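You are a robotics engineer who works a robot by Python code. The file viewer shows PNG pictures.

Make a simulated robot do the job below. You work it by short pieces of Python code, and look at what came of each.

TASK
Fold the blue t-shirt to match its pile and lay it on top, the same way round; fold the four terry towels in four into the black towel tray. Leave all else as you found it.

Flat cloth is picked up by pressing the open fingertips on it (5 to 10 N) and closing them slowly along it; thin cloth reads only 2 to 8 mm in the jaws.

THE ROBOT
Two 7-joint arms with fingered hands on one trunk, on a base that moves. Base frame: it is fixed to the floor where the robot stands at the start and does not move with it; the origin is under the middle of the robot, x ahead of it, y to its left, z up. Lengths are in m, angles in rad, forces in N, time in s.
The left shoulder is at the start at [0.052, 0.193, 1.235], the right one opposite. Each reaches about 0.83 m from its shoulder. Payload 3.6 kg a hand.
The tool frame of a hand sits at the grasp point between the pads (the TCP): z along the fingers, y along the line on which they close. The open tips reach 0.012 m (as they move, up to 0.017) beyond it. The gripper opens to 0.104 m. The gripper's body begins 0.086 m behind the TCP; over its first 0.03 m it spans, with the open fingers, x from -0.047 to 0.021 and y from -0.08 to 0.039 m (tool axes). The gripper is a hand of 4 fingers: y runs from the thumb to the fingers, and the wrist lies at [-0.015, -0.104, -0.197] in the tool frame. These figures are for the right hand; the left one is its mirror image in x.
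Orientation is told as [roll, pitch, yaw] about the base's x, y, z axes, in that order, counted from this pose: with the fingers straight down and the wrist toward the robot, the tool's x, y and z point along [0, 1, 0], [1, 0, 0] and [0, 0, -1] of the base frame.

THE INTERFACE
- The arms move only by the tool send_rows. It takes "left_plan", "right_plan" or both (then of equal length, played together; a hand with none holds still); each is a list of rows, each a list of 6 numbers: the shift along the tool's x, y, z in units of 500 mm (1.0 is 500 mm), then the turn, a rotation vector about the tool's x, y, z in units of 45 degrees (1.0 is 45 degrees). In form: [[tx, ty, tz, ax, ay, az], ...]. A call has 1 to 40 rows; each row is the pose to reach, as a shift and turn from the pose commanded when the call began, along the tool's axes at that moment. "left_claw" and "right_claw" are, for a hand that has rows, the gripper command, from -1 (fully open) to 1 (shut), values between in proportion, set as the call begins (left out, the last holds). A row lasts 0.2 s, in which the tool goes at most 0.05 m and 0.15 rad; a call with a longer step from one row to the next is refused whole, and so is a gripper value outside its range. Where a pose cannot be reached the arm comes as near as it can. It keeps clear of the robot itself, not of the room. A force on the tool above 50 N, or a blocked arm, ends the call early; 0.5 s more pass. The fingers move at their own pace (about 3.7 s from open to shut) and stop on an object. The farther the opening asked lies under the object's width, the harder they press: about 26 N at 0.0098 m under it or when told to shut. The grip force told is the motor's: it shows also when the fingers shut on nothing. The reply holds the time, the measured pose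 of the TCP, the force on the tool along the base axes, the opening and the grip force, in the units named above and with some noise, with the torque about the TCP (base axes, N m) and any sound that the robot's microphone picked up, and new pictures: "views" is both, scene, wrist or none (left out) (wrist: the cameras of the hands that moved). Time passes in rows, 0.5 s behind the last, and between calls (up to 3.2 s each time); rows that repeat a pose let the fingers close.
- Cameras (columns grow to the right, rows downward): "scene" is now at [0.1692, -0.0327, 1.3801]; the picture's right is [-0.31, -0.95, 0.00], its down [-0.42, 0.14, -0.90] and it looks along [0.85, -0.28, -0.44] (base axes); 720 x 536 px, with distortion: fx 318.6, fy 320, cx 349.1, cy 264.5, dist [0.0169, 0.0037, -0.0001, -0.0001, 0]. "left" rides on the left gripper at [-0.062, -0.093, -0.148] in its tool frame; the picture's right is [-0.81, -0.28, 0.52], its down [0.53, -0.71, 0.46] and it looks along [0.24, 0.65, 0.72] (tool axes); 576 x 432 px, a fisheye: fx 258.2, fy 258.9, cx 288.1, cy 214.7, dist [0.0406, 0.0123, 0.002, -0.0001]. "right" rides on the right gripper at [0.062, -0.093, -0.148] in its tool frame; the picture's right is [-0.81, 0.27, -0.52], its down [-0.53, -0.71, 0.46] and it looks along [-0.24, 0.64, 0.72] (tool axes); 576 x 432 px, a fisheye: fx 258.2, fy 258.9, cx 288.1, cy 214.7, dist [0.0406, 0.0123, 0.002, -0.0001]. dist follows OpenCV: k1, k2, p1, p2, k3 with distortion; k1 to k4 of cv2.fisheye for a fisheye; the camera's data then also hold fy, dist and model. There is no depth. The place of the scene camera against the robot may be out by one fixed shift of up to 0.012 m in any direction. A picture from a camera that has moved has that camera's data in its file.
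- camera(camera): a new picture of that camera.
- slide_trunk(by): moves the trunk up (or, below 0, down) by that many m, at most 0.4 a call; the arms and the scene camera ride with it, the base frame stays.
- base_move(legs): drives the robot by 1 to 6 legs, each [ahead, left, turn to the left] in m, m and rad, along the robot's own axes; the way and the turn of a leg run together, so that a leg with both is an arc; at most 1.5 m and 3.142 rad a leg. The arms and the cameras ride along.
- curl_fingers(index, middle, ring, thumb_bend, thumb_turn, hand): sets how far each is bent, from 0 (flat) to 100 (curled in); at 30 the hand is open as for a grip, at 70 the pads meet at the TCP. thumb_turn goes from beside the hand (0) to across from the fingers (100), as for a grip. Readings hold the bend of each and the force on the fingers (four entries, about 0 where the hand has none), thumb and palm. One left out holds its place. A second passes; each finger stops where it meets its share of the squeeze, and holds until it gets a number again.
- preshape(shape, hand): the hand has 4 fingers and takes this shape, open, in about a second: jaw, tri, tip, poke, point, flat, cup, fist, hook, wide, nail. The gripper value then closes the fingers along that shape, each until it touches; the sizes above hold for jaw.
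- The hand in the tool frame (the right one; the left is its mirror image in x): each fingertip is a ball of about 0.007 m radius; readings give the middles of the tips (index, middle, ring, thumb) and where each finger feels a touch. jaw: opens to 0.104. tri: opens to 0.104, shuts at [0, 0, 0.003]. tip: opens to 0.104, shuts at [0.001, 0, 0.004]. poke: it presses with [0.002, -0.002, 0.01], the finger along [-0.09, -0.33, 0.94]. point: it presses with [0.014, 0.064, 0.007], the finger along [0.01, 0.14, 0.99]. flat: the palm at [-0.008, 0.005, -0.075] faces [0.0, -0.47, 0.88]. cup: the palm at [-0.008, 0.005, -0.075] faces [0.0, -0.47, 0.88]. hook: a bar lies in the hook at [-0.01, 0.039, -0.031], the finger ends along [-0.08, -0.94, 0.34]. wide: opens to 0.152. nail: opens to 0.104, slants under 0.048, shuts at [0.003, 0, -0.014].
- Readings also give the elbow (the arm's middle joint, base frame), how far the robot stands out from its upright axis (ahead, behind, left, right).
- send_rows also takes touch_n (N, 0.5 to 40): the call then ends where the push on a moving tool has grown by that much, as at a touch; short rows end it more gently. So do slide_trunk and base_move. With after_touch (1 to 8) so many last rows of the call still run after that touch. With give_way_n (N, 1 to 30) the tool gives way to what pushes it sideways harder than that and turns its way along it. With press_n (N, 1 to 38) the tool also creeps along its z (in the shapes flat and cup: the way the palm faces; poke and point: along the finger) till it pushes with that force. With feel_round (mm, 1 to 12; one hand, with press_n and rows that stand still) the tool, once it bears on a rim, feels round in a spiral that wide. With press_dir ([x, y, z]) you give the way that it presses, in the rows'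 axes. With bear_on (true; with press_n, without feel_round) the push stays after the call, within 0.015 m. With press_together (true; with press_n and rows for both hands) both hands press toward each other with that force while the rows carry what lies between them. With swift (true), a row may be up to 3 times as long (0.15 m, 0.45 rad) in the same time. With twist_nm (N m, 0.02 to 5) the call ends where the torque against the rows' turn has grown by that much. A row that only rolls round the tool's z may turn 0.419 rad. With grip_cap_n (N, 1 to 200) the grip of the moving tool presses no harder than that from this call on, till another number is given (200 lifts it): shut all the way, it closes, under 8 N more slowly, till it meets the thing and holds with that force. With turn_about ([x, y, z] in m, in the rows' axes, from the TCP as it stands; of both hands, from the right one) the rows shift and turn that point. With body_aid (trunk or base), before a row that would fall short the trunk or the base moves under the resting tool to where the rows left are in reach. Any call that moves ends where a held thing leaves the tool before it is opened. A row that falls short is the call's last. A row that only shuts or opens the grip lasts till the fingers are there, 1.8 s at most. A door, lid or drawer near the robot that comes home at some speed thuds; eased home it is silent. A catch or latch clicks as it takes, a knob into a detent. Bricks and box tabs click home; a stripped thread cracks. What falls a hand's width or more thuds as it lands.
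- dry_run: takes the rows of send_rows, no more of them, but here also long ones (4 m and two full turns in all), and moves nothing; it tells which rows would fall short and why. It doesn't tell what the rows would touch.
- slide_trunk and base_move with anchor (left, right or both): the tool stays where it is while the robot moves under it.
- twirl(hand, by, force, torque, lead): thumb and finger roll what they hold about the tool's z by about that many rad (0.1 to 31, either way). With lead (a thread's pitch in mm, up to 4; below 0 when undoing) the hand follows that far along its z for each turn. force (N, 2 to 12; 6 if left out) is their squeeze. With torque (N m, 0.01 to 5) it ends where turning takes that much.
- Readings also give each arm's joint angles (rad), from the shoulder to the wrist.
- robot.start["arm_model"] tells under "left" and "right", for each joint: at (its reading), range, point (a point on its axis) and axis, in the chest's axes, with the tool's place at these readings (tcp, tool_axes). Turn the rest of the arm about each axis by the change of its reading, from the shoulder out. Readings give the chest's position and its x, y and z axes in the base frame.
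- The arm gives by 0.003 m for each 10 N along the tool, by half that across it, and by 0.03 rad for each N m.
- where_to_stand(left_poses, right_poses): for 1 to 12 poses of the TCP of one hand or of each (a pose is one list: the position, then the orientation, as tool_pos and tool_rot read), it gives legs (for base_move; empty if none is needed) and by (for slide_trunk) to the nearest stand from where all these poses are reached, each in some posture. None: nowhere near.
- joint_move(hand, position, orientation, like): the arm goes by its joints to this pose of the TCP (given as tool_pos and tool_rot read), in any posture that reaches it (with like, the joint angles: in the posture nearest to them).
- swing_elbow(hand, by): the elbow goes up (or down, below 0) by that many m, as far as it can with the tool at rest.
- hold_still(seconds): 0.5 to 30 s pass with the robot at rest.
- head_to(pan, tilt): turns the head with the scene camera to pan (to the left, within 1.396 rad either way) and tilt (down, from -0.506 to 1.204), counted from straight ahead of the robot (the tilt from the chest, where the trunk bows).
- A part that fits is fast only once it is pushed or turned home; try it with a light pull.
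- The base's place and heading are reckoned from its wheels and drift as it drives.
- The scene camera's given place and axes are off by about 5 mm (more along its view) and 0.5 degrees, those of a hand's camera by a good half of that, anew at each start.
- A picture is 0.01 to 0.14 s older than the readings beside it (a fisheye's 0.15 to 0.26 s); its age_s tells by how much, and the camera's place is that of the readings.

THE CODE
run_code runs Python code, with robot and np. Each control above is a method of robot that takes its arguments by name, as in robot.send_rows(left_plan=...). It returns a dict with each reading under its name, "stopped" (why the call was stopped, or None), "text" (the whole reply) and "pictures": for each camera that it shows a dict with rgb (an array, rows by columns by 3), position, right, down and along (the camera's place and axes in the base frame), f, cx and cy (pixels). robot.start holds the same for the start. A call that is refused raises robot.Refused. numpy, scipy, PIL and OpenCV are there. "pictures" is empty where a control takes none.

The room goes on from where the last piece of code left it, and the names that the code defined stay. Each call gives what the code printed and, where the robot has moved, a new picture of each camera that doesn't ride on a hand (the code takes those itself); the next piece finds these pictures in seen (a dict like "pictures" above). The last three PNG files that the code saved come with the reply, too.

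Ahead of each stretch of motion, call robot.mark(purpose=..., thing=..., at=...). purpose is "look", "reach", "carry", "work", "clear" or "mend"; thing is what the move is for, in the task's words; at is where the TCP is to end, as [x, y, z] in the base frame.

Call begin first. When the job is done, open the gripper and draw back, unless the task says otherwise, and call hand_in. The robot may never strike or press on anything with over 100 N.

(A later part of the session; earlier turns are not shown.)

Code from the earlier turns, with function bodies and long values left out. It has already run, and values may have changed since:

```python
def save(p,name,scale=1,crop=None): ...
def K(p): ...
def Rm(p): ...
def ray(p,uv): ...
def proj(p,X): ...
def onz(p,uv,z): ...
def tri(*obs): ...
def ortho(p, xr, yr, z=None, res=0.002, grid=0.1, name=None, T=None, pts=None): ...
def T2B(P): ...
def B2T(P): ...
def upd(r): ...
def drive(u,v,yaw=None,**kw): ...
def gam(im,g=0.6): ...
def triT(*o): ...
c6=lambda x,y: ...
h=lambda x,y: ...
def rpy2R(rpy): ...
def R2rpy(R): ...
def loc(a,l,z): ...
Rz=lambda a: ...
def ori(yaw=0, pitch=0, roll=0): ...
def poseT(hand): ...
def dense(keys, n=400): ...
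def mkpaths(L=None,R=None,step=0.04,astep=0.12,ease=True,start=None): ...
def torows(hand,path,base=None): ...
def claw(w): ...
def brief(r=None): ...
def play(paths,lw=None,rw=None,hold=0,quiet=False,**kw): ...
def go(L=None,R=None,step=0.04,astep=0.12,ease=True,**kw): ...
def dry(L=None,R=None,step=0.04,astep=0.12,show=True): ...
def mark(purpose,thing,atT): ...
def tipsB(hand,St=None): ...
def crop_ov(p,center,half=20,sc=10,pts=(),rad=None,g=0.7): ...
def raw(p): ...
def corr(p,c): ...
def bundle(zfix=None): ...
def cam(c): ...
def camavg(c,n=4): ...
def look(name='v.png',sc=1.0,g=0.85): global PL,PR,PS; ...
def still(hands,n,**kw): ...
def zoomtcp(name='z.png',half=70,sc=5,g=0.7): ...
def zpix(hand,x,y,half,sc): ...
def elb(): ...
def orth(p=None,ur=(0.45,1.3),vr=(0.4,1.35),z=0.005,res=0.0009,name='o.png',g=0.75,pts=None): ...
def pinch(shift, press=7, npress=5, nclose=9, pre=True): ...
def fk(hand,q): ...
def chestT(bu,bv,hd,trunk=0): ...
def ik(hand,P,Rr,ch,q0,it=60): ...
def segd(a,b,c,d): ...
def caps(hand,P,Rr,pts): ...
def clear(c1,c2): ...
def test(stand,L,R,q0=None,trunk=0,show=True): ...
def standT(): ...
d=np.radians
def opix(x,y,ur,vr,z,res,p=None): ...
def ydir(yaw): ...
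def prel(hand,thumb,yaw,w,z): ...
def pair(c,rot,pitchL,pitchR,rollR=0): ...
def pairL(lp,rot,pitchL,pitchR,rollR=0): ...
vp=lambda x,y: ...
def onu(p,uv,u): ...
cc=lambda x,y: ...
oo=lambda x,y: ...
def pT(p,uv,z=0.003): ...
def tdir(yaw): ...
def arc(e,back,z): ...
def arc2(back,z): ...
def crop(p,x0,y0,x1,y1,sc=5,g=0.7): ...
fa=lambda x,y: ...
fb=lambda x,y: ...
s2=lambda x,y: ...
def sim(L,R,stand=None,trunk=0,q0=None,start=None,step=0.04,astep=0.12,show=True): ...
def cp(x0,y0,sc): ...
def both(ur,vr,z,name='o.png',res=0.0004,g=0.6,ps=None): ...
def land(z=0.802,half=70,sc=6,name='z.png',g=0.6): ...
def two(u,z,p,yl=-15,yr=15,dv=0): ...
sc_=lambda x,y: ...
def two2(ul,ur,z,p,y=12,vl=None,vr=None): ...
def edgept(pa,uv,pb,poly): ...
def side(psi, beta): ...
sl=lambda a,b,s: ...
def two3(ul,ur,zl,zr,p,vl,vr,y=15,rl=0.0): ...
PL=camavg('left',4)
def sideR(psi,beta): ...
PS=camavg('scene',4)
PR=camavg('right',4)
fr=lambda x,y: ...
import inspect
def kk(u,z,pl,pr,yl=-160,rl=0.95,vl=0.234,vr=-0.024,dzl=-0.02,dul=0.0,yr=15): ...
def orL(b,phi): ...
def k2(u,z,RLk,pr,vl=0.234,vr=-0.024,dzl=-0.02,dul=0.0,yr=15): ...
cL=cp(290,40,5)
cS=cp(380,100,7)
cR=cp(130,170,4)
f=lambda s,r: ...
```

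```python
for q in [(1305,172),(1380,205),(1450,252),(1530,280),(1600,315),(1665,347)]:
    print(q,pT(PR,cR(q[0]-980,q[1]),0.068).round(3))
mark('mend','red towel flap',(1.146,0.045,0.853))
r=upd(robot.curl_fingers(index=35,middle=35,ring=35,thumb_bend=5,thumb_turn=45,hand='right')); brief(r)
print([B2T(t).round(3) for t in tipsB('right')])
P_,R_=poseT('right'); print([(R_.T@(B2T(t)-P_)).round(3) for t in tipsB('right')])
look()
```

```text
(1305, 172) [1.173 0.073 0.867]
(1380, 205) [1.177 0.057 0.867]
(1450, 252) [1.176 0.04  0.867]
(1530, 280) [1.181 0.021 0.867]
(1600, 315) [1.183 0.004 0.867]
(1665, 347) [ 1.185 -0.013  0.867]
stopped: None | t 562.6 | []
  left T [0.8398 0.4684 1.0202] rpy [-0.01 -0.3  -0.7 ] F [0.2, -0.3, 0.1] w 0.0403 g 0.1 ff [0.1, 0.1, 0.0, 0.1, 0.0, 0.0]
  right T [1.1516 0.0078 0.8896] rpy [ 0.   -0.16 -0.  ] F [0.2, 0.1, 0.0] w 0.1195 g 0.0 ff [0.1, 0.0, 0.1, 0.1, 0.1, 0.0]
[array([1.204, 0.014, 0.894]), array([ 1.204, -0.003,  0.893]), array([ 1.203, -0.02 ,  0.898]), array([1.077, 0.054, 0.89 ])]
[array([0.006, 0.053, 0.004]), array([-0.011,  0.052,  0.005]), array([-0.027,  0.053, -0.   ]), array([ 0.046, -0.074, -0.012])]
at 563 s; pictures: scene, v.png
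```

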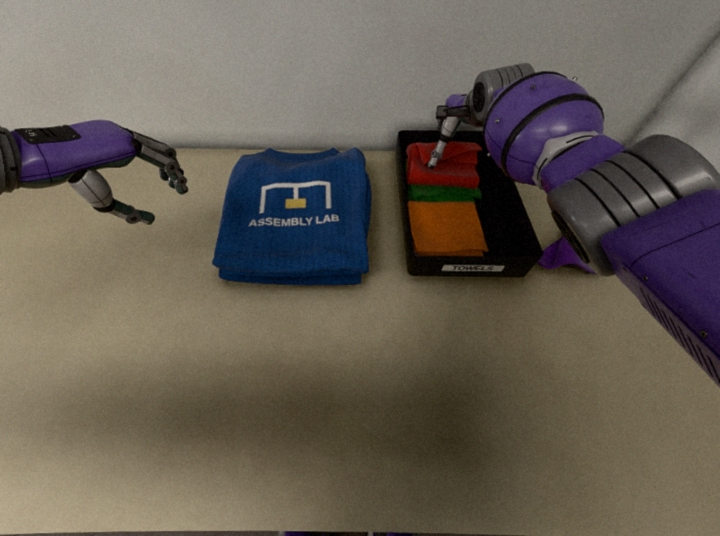

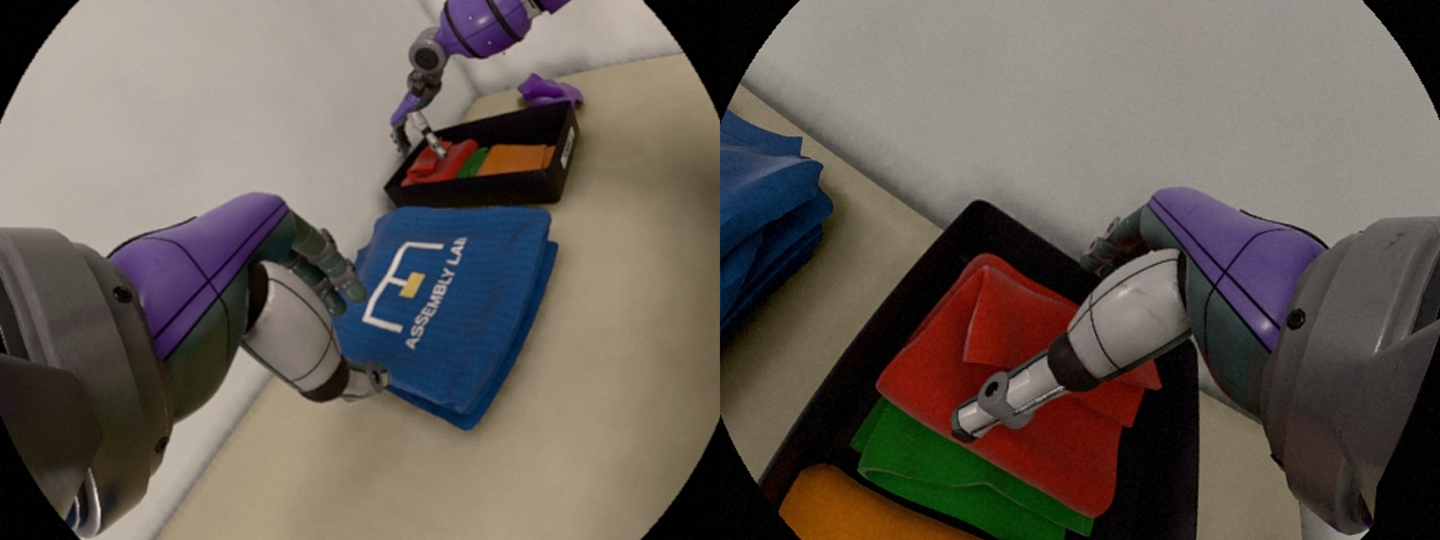

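```python
Rr_=ori(0.1,-0.17)
tp=np.array([[0.006,0.053,0.004],[-0.011,0.052,0.005],[-0.027,0.053,0.0],[0.046,-0.074,-0.012]])
K=[((1.147,0.034,0.878),Rr_),((1.144,0.036,0.856),Rr_)]
K2=[((1.11,0.038,0.858),Rr_)]
for k in K+K2: print((np.array(k[0])+tp@Rr_.T).round(3).tolist())
t=dry(R=K+K2)
if 'every row' in t:
    r=go(R=K,step=0.012,touch_n=4)
    look(); save(np.hstack([crop(PS,380,100,520,240,7,0.6),crop(PL,305,85,405,185,10,0.55)[:980]]),'a.png',1)
    if not r['stopped']:
        r=go(R=K2,step=0.008)
        look()
        save(np.hstack([crop(PS,380,100,520,240,7,0.6),crop(PR,130,150,375,395,4,0.55)]),'z.png',1)
```

```text
[[1.199, 0.045, 0.883], [1.2, 0.028, 0.882], [1.202, 0.012, 0.887], [1.068, 0.072, 0.877]]
[[1.196, 0.047, 0.861], [1.197, 0.03, 0.86], [1.199, 0.014, 0.865], [1.065, 0.074, 0.855]]
[[1.162, 0.049, 0.863], [1.163, 0.032, 0.862], [1.165, 0.016, 0.867], [1.031, 0.076, 0.857]]
4 rows: every row is in reach
stopped: None | t 565.1 | []
  left T [0.8397 0.4684 1.0202] rpy [-0.01 -0.3  -0.7 ] F [0.0, -0.5, 0.3] w 0.0403 g 0.0 ff [0.0, 0.0, 0.1, 0.0, 0.0, 0.1]
  right T [1.1443 0.0363 0.8559] rpy [ 0.   -0.17  0.1 ] F [0.1, 0.0, 0.3] w 0.13 g 0.5 ff [0.1, 0.1, 0.0, 0.0, 0.5, 0.1]
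stopped: None | t 566.7 | []
  left T [0.8397 0.4684 1.0203] rpy [-0.01 -0.3  -0.7 ] F [0.2, -0.4, -0.1] w 0.0403 g 0.1 ff [0.0, 0.0, 0.0, 0.1, 0.0, 0.0]
  right T [1.1103 0.0376 0.8579] rpy [-0.   -0.17  0.1 ] F [0.5, 0.1, 0.1] w 0.1318 g 0.1 ff [0.1, 0.1, 0.1, 0.1, 0.0, 0.0]
at 567 s; pictures: scene, a.png, v.png, z.png
```

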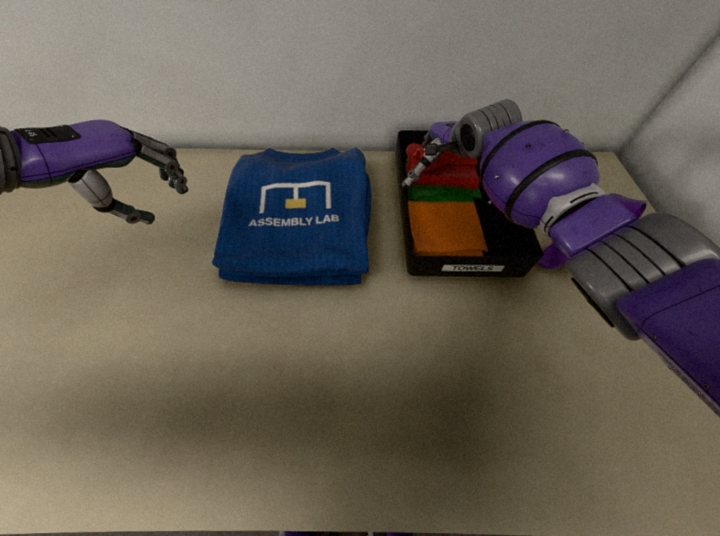

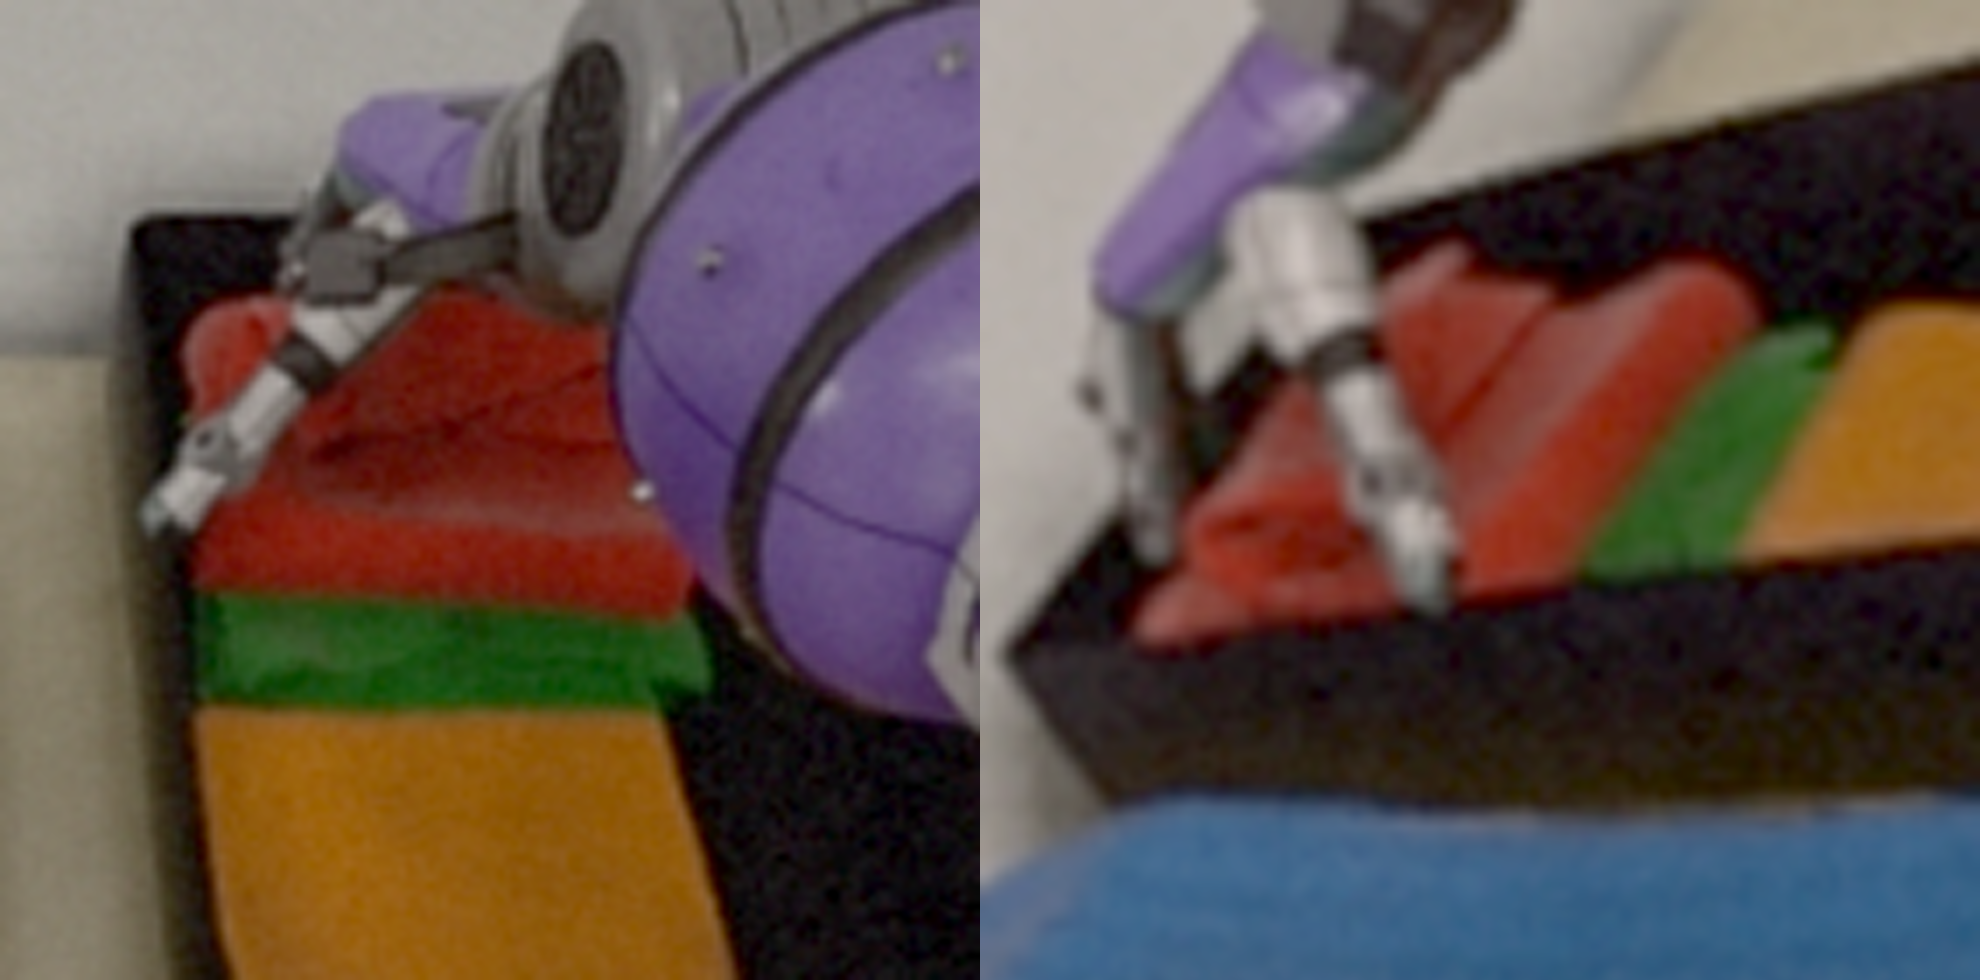

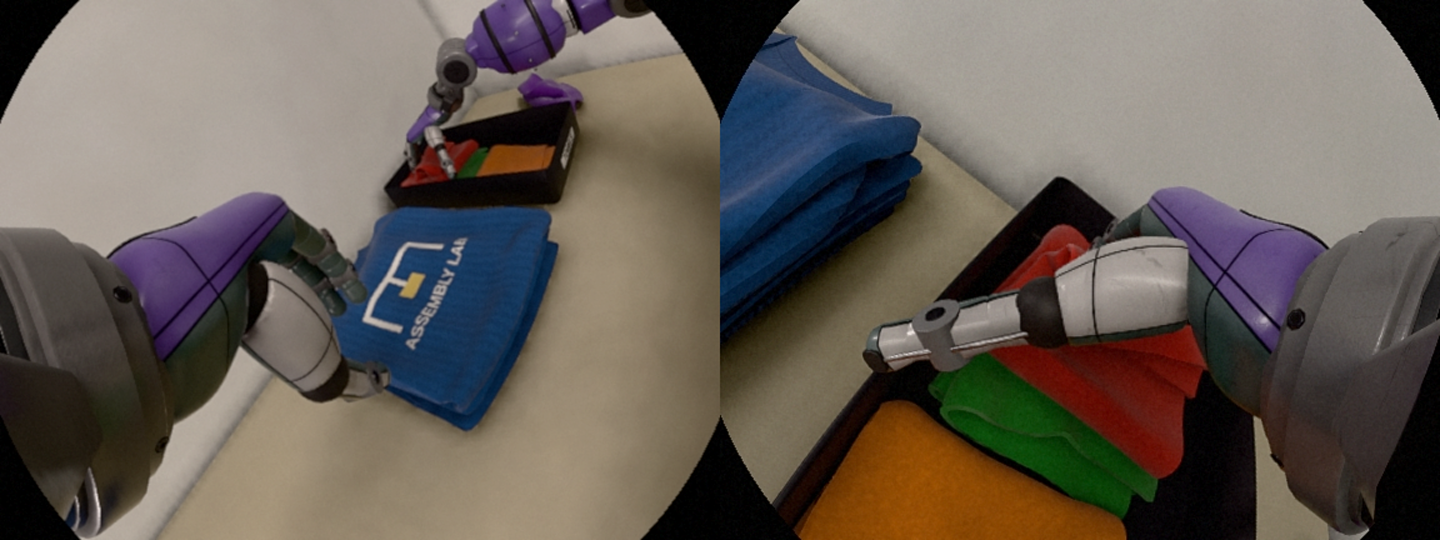

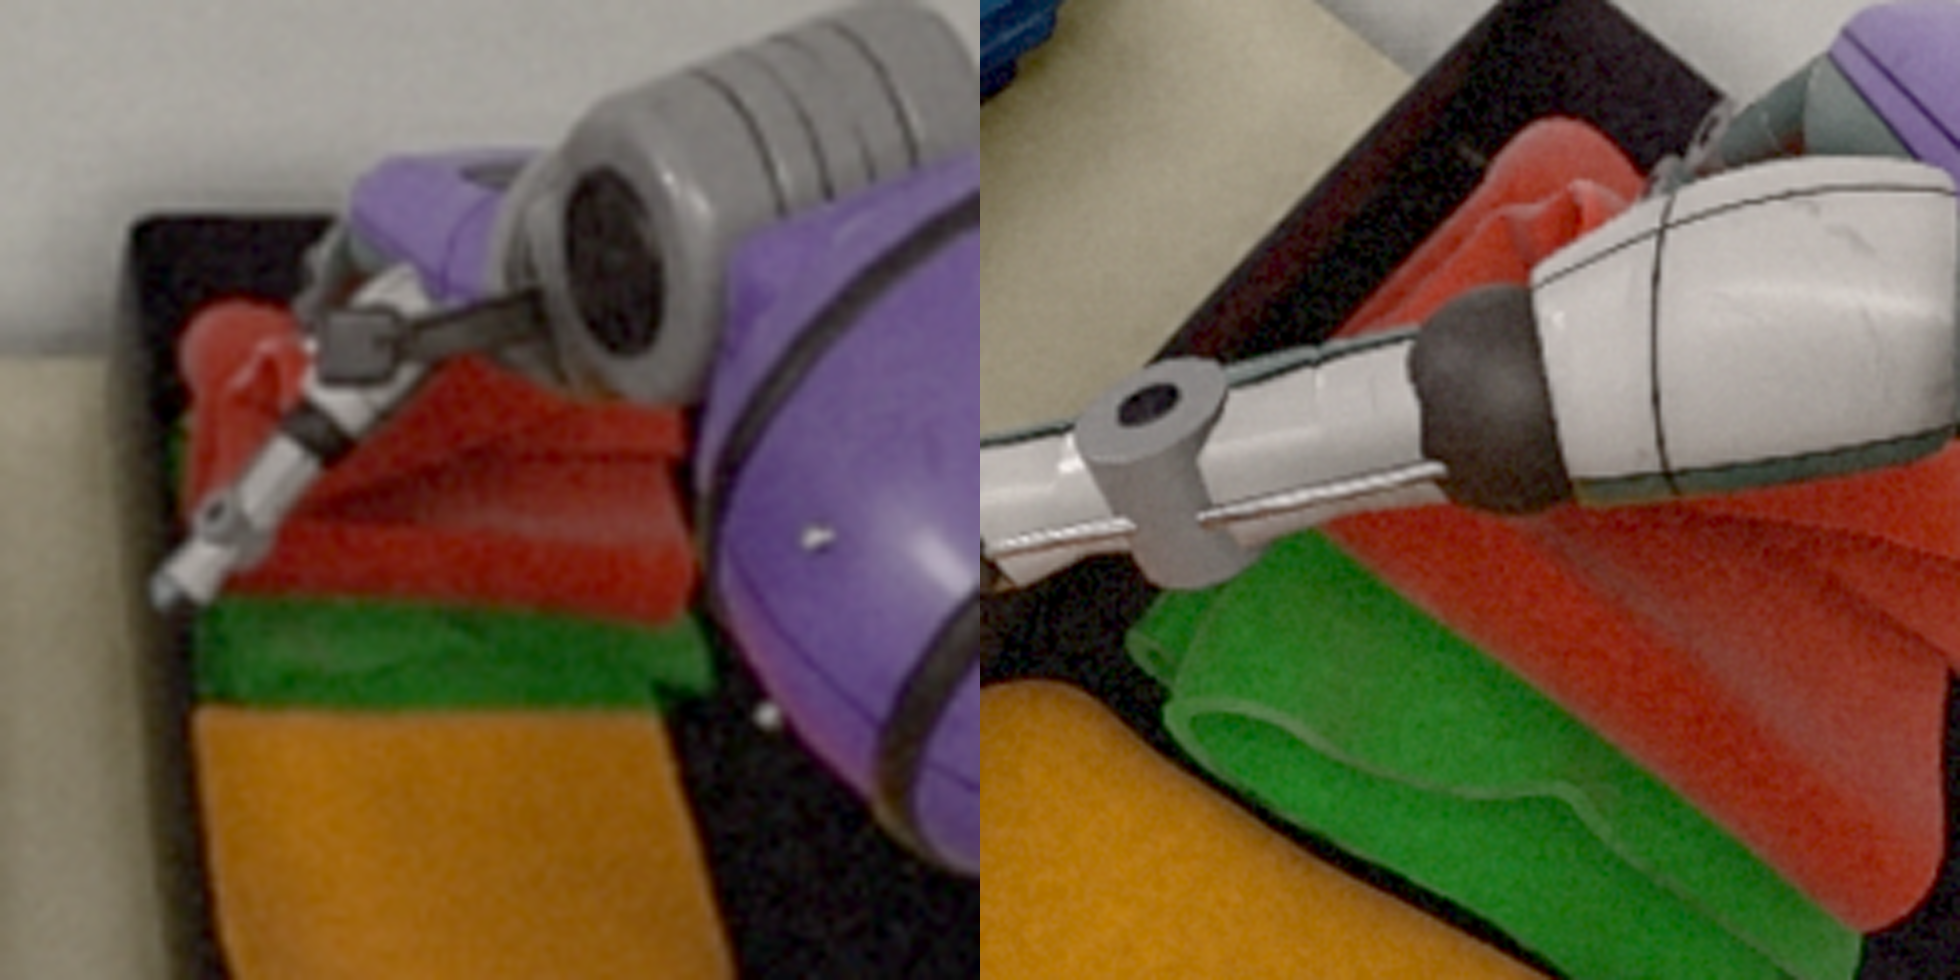

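```python
r=go(R=[((1.112,0.03,0.885),Rr_),((1.108,0.02,0.915),Rr_)],step=0.02)
r=go(R=[((1.10,0.0,0.935),ori(0,-0.15))],step=0.008,rw=0.04,hold=3)
look()
print([B2T(t).round(3) for t in tipsB('right')])
save(np.hstack([crop(PS,380,100,520,240,7,0.6),crop(PR,130,170,375,415,4,0.55)]),'z.png',1)
save(crop(PL,305,85,405,165,12,0.55),'a.png',1)
```

```text
stopped: None | t 568.2 | []
  left T [0.8397 0.4684 1.0201] rpy [-0.01 -0.3  -0.7 ] F [0.2, -0.6, 0.0] w 0.0403 g 0.0 ff [0.1, 0.1, 0.1, 0.1, 0.0, 0.0]
  right T [1.1079 0.02   0.915 ] rpy [ 0.   -0.17  0.1 ] F [0.1, 0.1, -0.2] w 0.1318 g 0.0 ff [0.1, 0.0, 0.0, 0.0, 0.0, 0.1]
stopped: None | t 570.2 | []
  left T [0.8397 0.4684 1.0202] rpy [-0.01 -0.3  -0.7 ] F [0.0, -0.5, -0.1] w 0.0403 g 0.1 ff [0.0, 0.1, 0.0, 0.0, 0.0, 0.0]
  right T [ 1.1001 -0.      0.9353] rpy [ 0.   -0.15  0.  ] F [0.7, 0.1, -0.2] w 0.0403 g 0.0 ff [0.2, 0.0, 0.0, 0.0, 0.1, 0.0]
[array([1.126, 0.006, 0.935]), array([ 1.127, -0.011,  0.936]), array([ 1.128, -0.027,  0.939]), array([ 1.073, -0.   ,  0.928])]
at 570 s; pictures: scene, v.png, z.png, a.png
```

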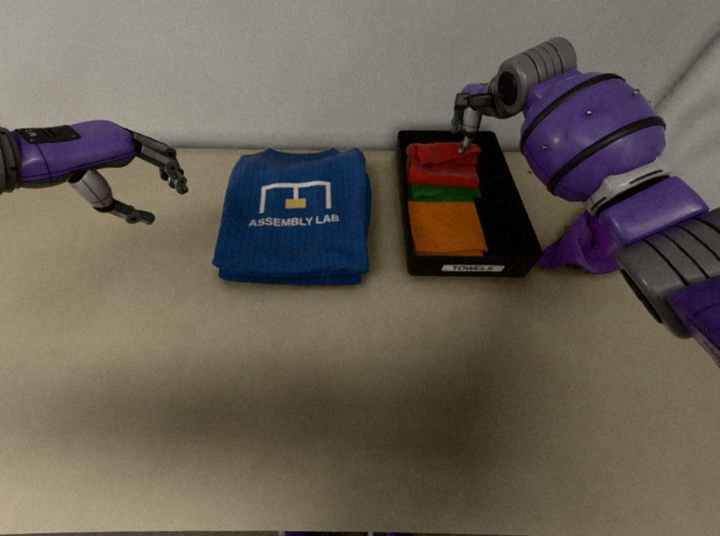

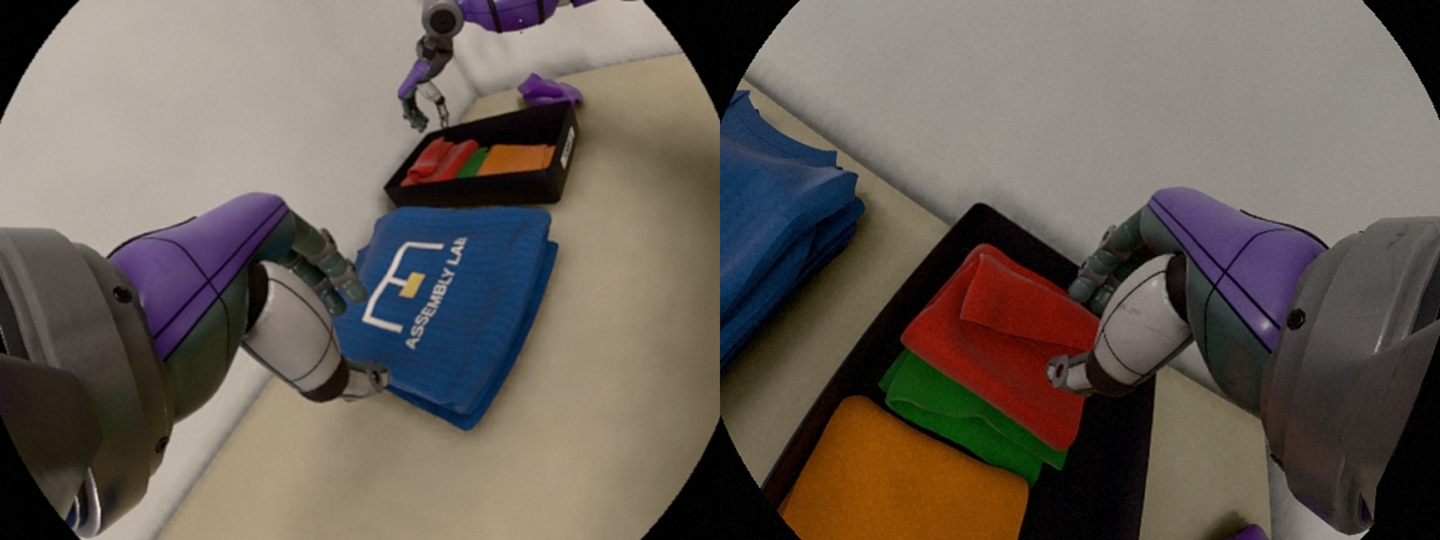

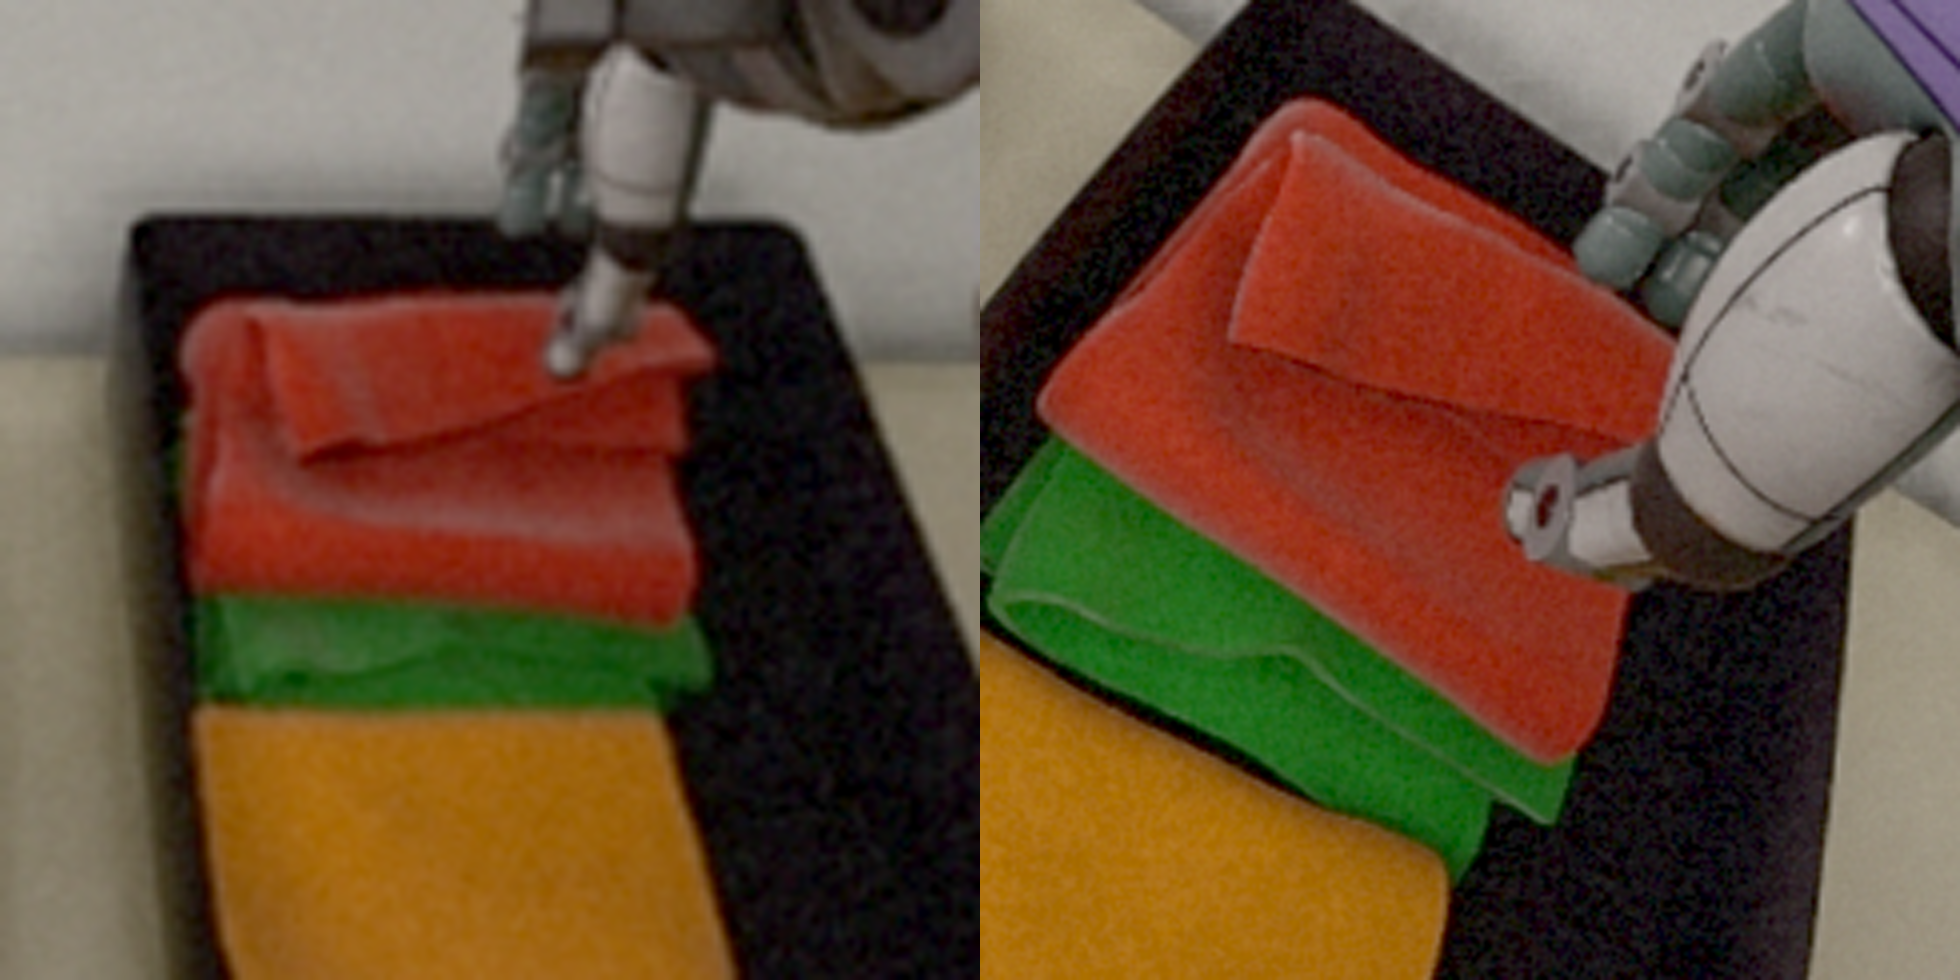

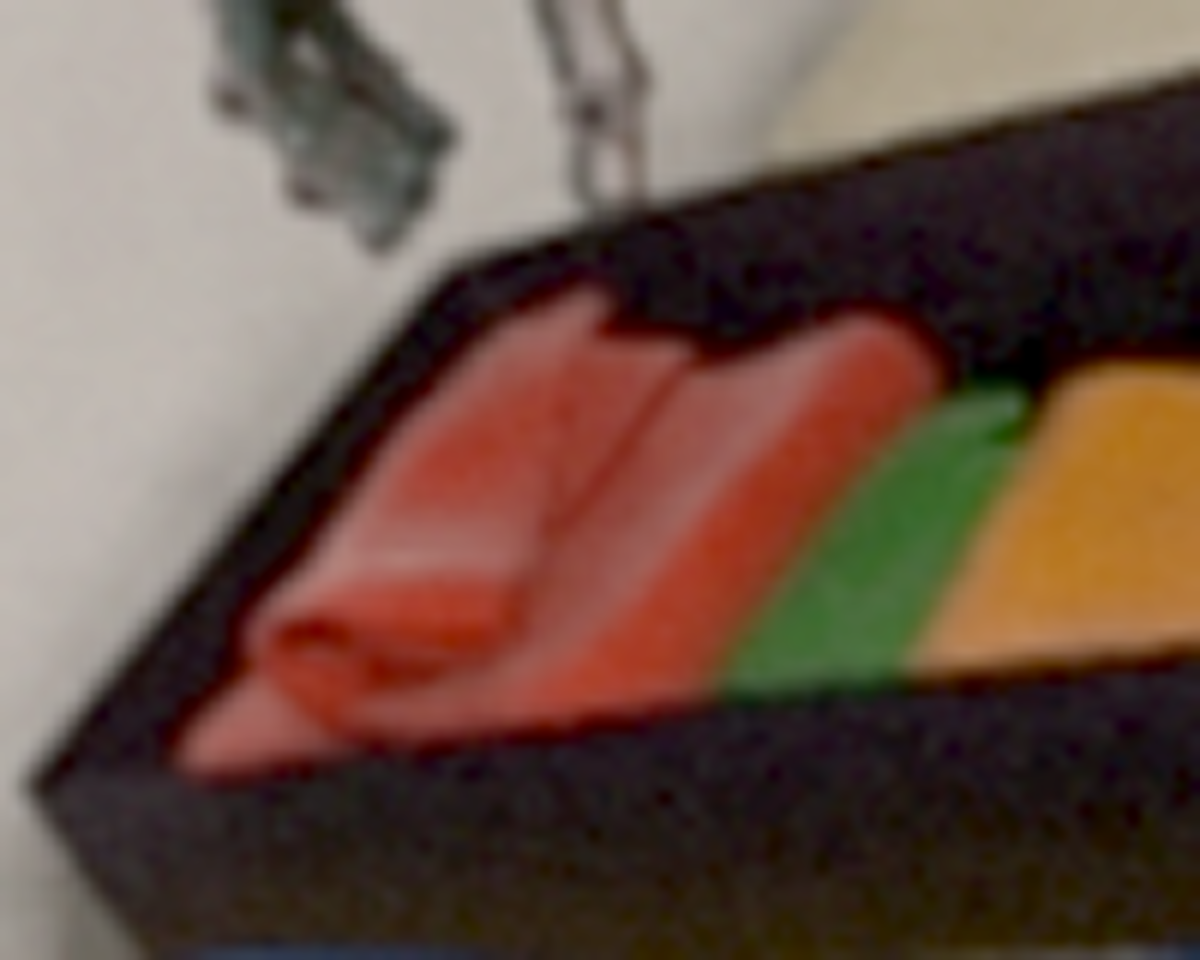

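```python
cS=cp(380,100,7); cR=cp(130,170,4); cL=cp(305,85,12)
f=lambda s,r: triT((PS,cS(*s)),(PR,cR(r[0]-980,r[1])))
print('flap L corner',f((302,458),(1229,342)))
print('flap fold L',f((248,312),(1297,135)))
pl=[cR(x-980,y) for x,y in [(1229,342),(1330,378),(1430,398),(1530,422),(1640,440)]]
for q in [(350,450),(400,440),(450,425),(500,408)]: print('edge',edgept(PS,cS(*q),PR,pl))
for q in [(1340,155),(1400,190),(1470,222),(1540,260),(1620,300)]: print('roll',pT(PR,cR(q[0]-980,q[1]),0.068).round(3))
print('fold L',f((192,570),(1038,405)),'fold R',f((692,590),(1585,745)))
print('L cam roll far',onu(PL,cL(245,645),1.17) if False else '')
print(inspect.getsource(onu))
```

```text
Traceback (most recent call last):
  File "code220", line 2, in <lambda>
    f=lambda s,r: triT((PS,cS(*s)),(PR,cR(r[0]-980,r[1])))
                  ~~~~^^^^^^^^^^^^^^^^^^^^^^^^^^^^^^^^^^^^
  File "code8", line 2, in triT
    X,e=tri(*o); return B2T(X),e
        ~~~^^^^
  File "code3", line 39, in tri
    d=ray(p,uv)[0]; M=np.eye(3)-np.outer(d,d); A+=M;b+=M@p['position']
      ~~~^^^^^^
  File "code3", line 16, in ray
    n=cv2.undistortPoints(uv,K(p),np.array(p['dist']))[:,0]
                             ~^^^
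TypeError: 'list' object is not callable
at 570 s; pictures: none, as the robot has not moved
```

```python
def K(p): return np.array([[p['f'],0,p['cx']],[0,p.get('fy',p['f']),p['cy']],[0,0,1.]])
ff=lambda s,r: triT((PS,cS(*s)),(PR,cR(r[0]-980,r[1])))
print('flap L corner',ff((302,458),(1229,342)))
print('flap fold L',ff((248,312),(1297,135)))
pl=[cR(x-980,y) for x,y in [(1229,342),(1330,378),(1430,398),(1530,422),(1640,440)]]
for q in [(350,450),(400,440),(450,425),(500,408)]: print('edge',edgept(PS,cS(*q),PR,pl))
for q in [(1340,155),(1400,190),(1470,222),(1540,260),(1620,300)]: print('roll',pT(PR,cR(q[0]-980,q[1]),0.068).round(3))
print('fold L',ff((192,570),(1038,405)),'fold R',ff((692,590),(1585,745)))
print([callable(x) for x in (d,K,side,sideR,sl,ori,cp,crop,mark,claw,proj,tri,onz,Rm,cam)])
```

```text
flap L corner (array([1.1111, 0.0598, 0.8605]), [[-0.2, -0.1], [0.2, 0.4]])
flap fold L (array([1.1642, 0.0728, 0.8747]), [[0.1, 0.1], [-0.0, -0.3]])
edge (array([1.1157, 0.0437, 0.8597]), np.float64(0.3))
edge (array([1.1223, 0.0263, 0.8582]), np.float64(0.1))
edge (array([1.1277, 0.01  , 0.8597]), np.float64(0.1))
edge (array([ 1.1299, -0.0051,  0.8643]), np.float64(0.2))
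roll [1.173 0.061 0.867]
roll [1.174 0.042 0.867]
roll [1.178 0.021 0.867]
roll [ 1.18  -0.001  0.867]
roll [ 1.184 -0.028  0.867]
fold L (array([1.0843, 0.0921, 0.8374]), [[0.6, 0.4], [-0.7, -1.6]]) fold R (array([ 1.0682, -0.0598,  0.8448]), [[0.3, -0.1], [-0.7, -0.2]])
[True, True, True, True, True, True, True, True, True, True, True, True, True, True, True]
at 570 s; pictures: none, as the robot has not moved
```

```python
mark('mend','red towel flap',(1.149,0.028,0.861))
r=go(R=[((1.146,0.028,0.94),ori(0,-0.12))],step=0.015,rw=0.068,quiet=True)
r=upd(robot.slide_trunk(by=-0.05)); brief(r)
Rg=ori(0,-0.08)
t=dry(R=[((1.149,0.028,0.861),Rg),((1.169,0.028,0.869),ori(0,-0.2))])
look(); land(0.85)
```

```text
stopped: None | t 572.7 | []
  left T [0.8393 0.4688 0.9706] rpy [-0.  -0.3 -0.7] F [0.2, -0.2, 0.4] w 0.0403 g 0.0 ff [0.0, 0.1, 0.0, 0.1, 0.0, 0.0]
  right T [1.1458 0.0279 0.8905] rpy [-0.   -0.11  0.  ] F [-0.1, -0.3, -0.1] w 0.0659 g 0.0 ff [0.0, 0.0, 0.0, 0.0, 0.1, 0.0]
3 rows: every row is in reach
at 573 s; pictures: scene, v.png, z.png
```

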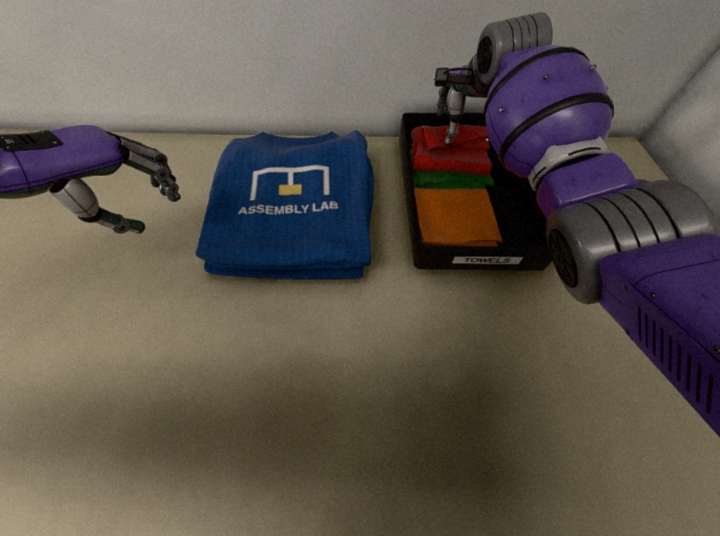

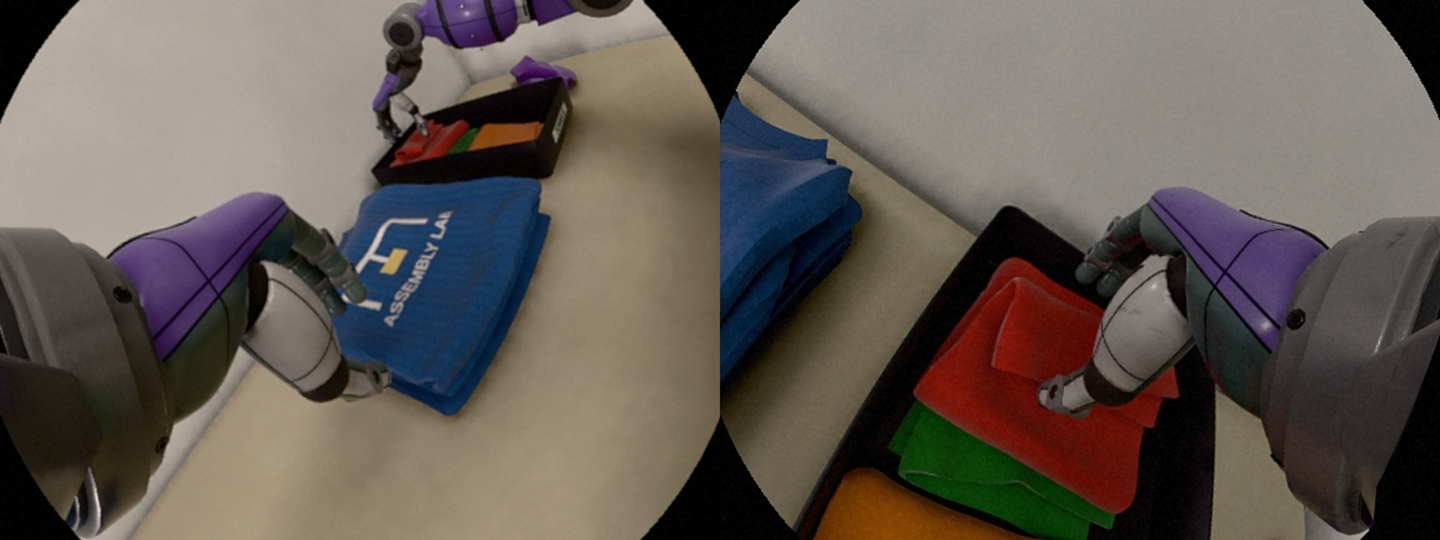

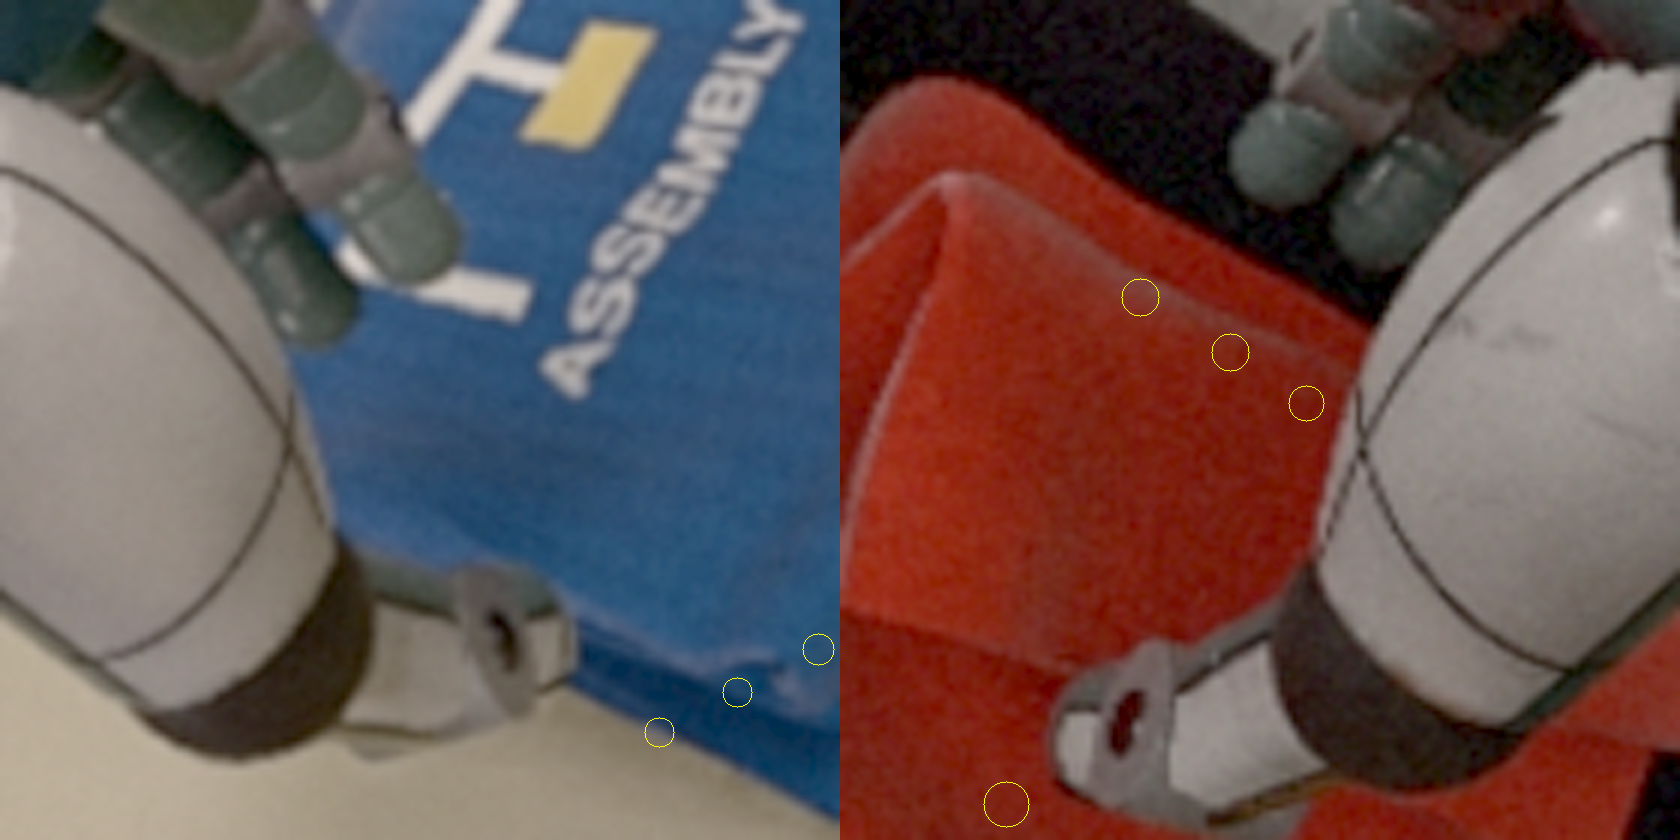

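```python
r=go(R=[((1.15,0.028,0.861),Rg)],step=0.012,touch_n=3)
look(); print([B2T(t).round(3) for t in tipsB('right')])
save(np.hstack([crop(PR,170,170,370,370,5,0.55),crop(PL,290,60,390,160,10,0.55)]),'z.png',1)
```

```text
stopped: None | t 574.3 | []
  left T [0.8397 0.4685 0.9705] rpy [-0.01 -0.29 -0.7 ] F [0.2, -0.6, 0.3] w 0.0403 g 0.1 ff [0.1, 0.0, 0.0, 0.0, 0.0, 0.0]
  right T [1.1503 0.0281 0.8609] rpy [-0.   -0.08 -0.01] F [0.0, 0.1, 0.1] w 0.0659 g 0.1 ff [0.0, 0.0, 0.1, 0.0, 0.0, 0.1]
[array([1.192, 0.034, 0.86 ]), array([1.192, 0.017, 0.861]), array([1.191, 0.002, 0.864]), array([1.109, 0.029, 0.854])]
at 574 s; pictures: scene, v.png, z.png
```

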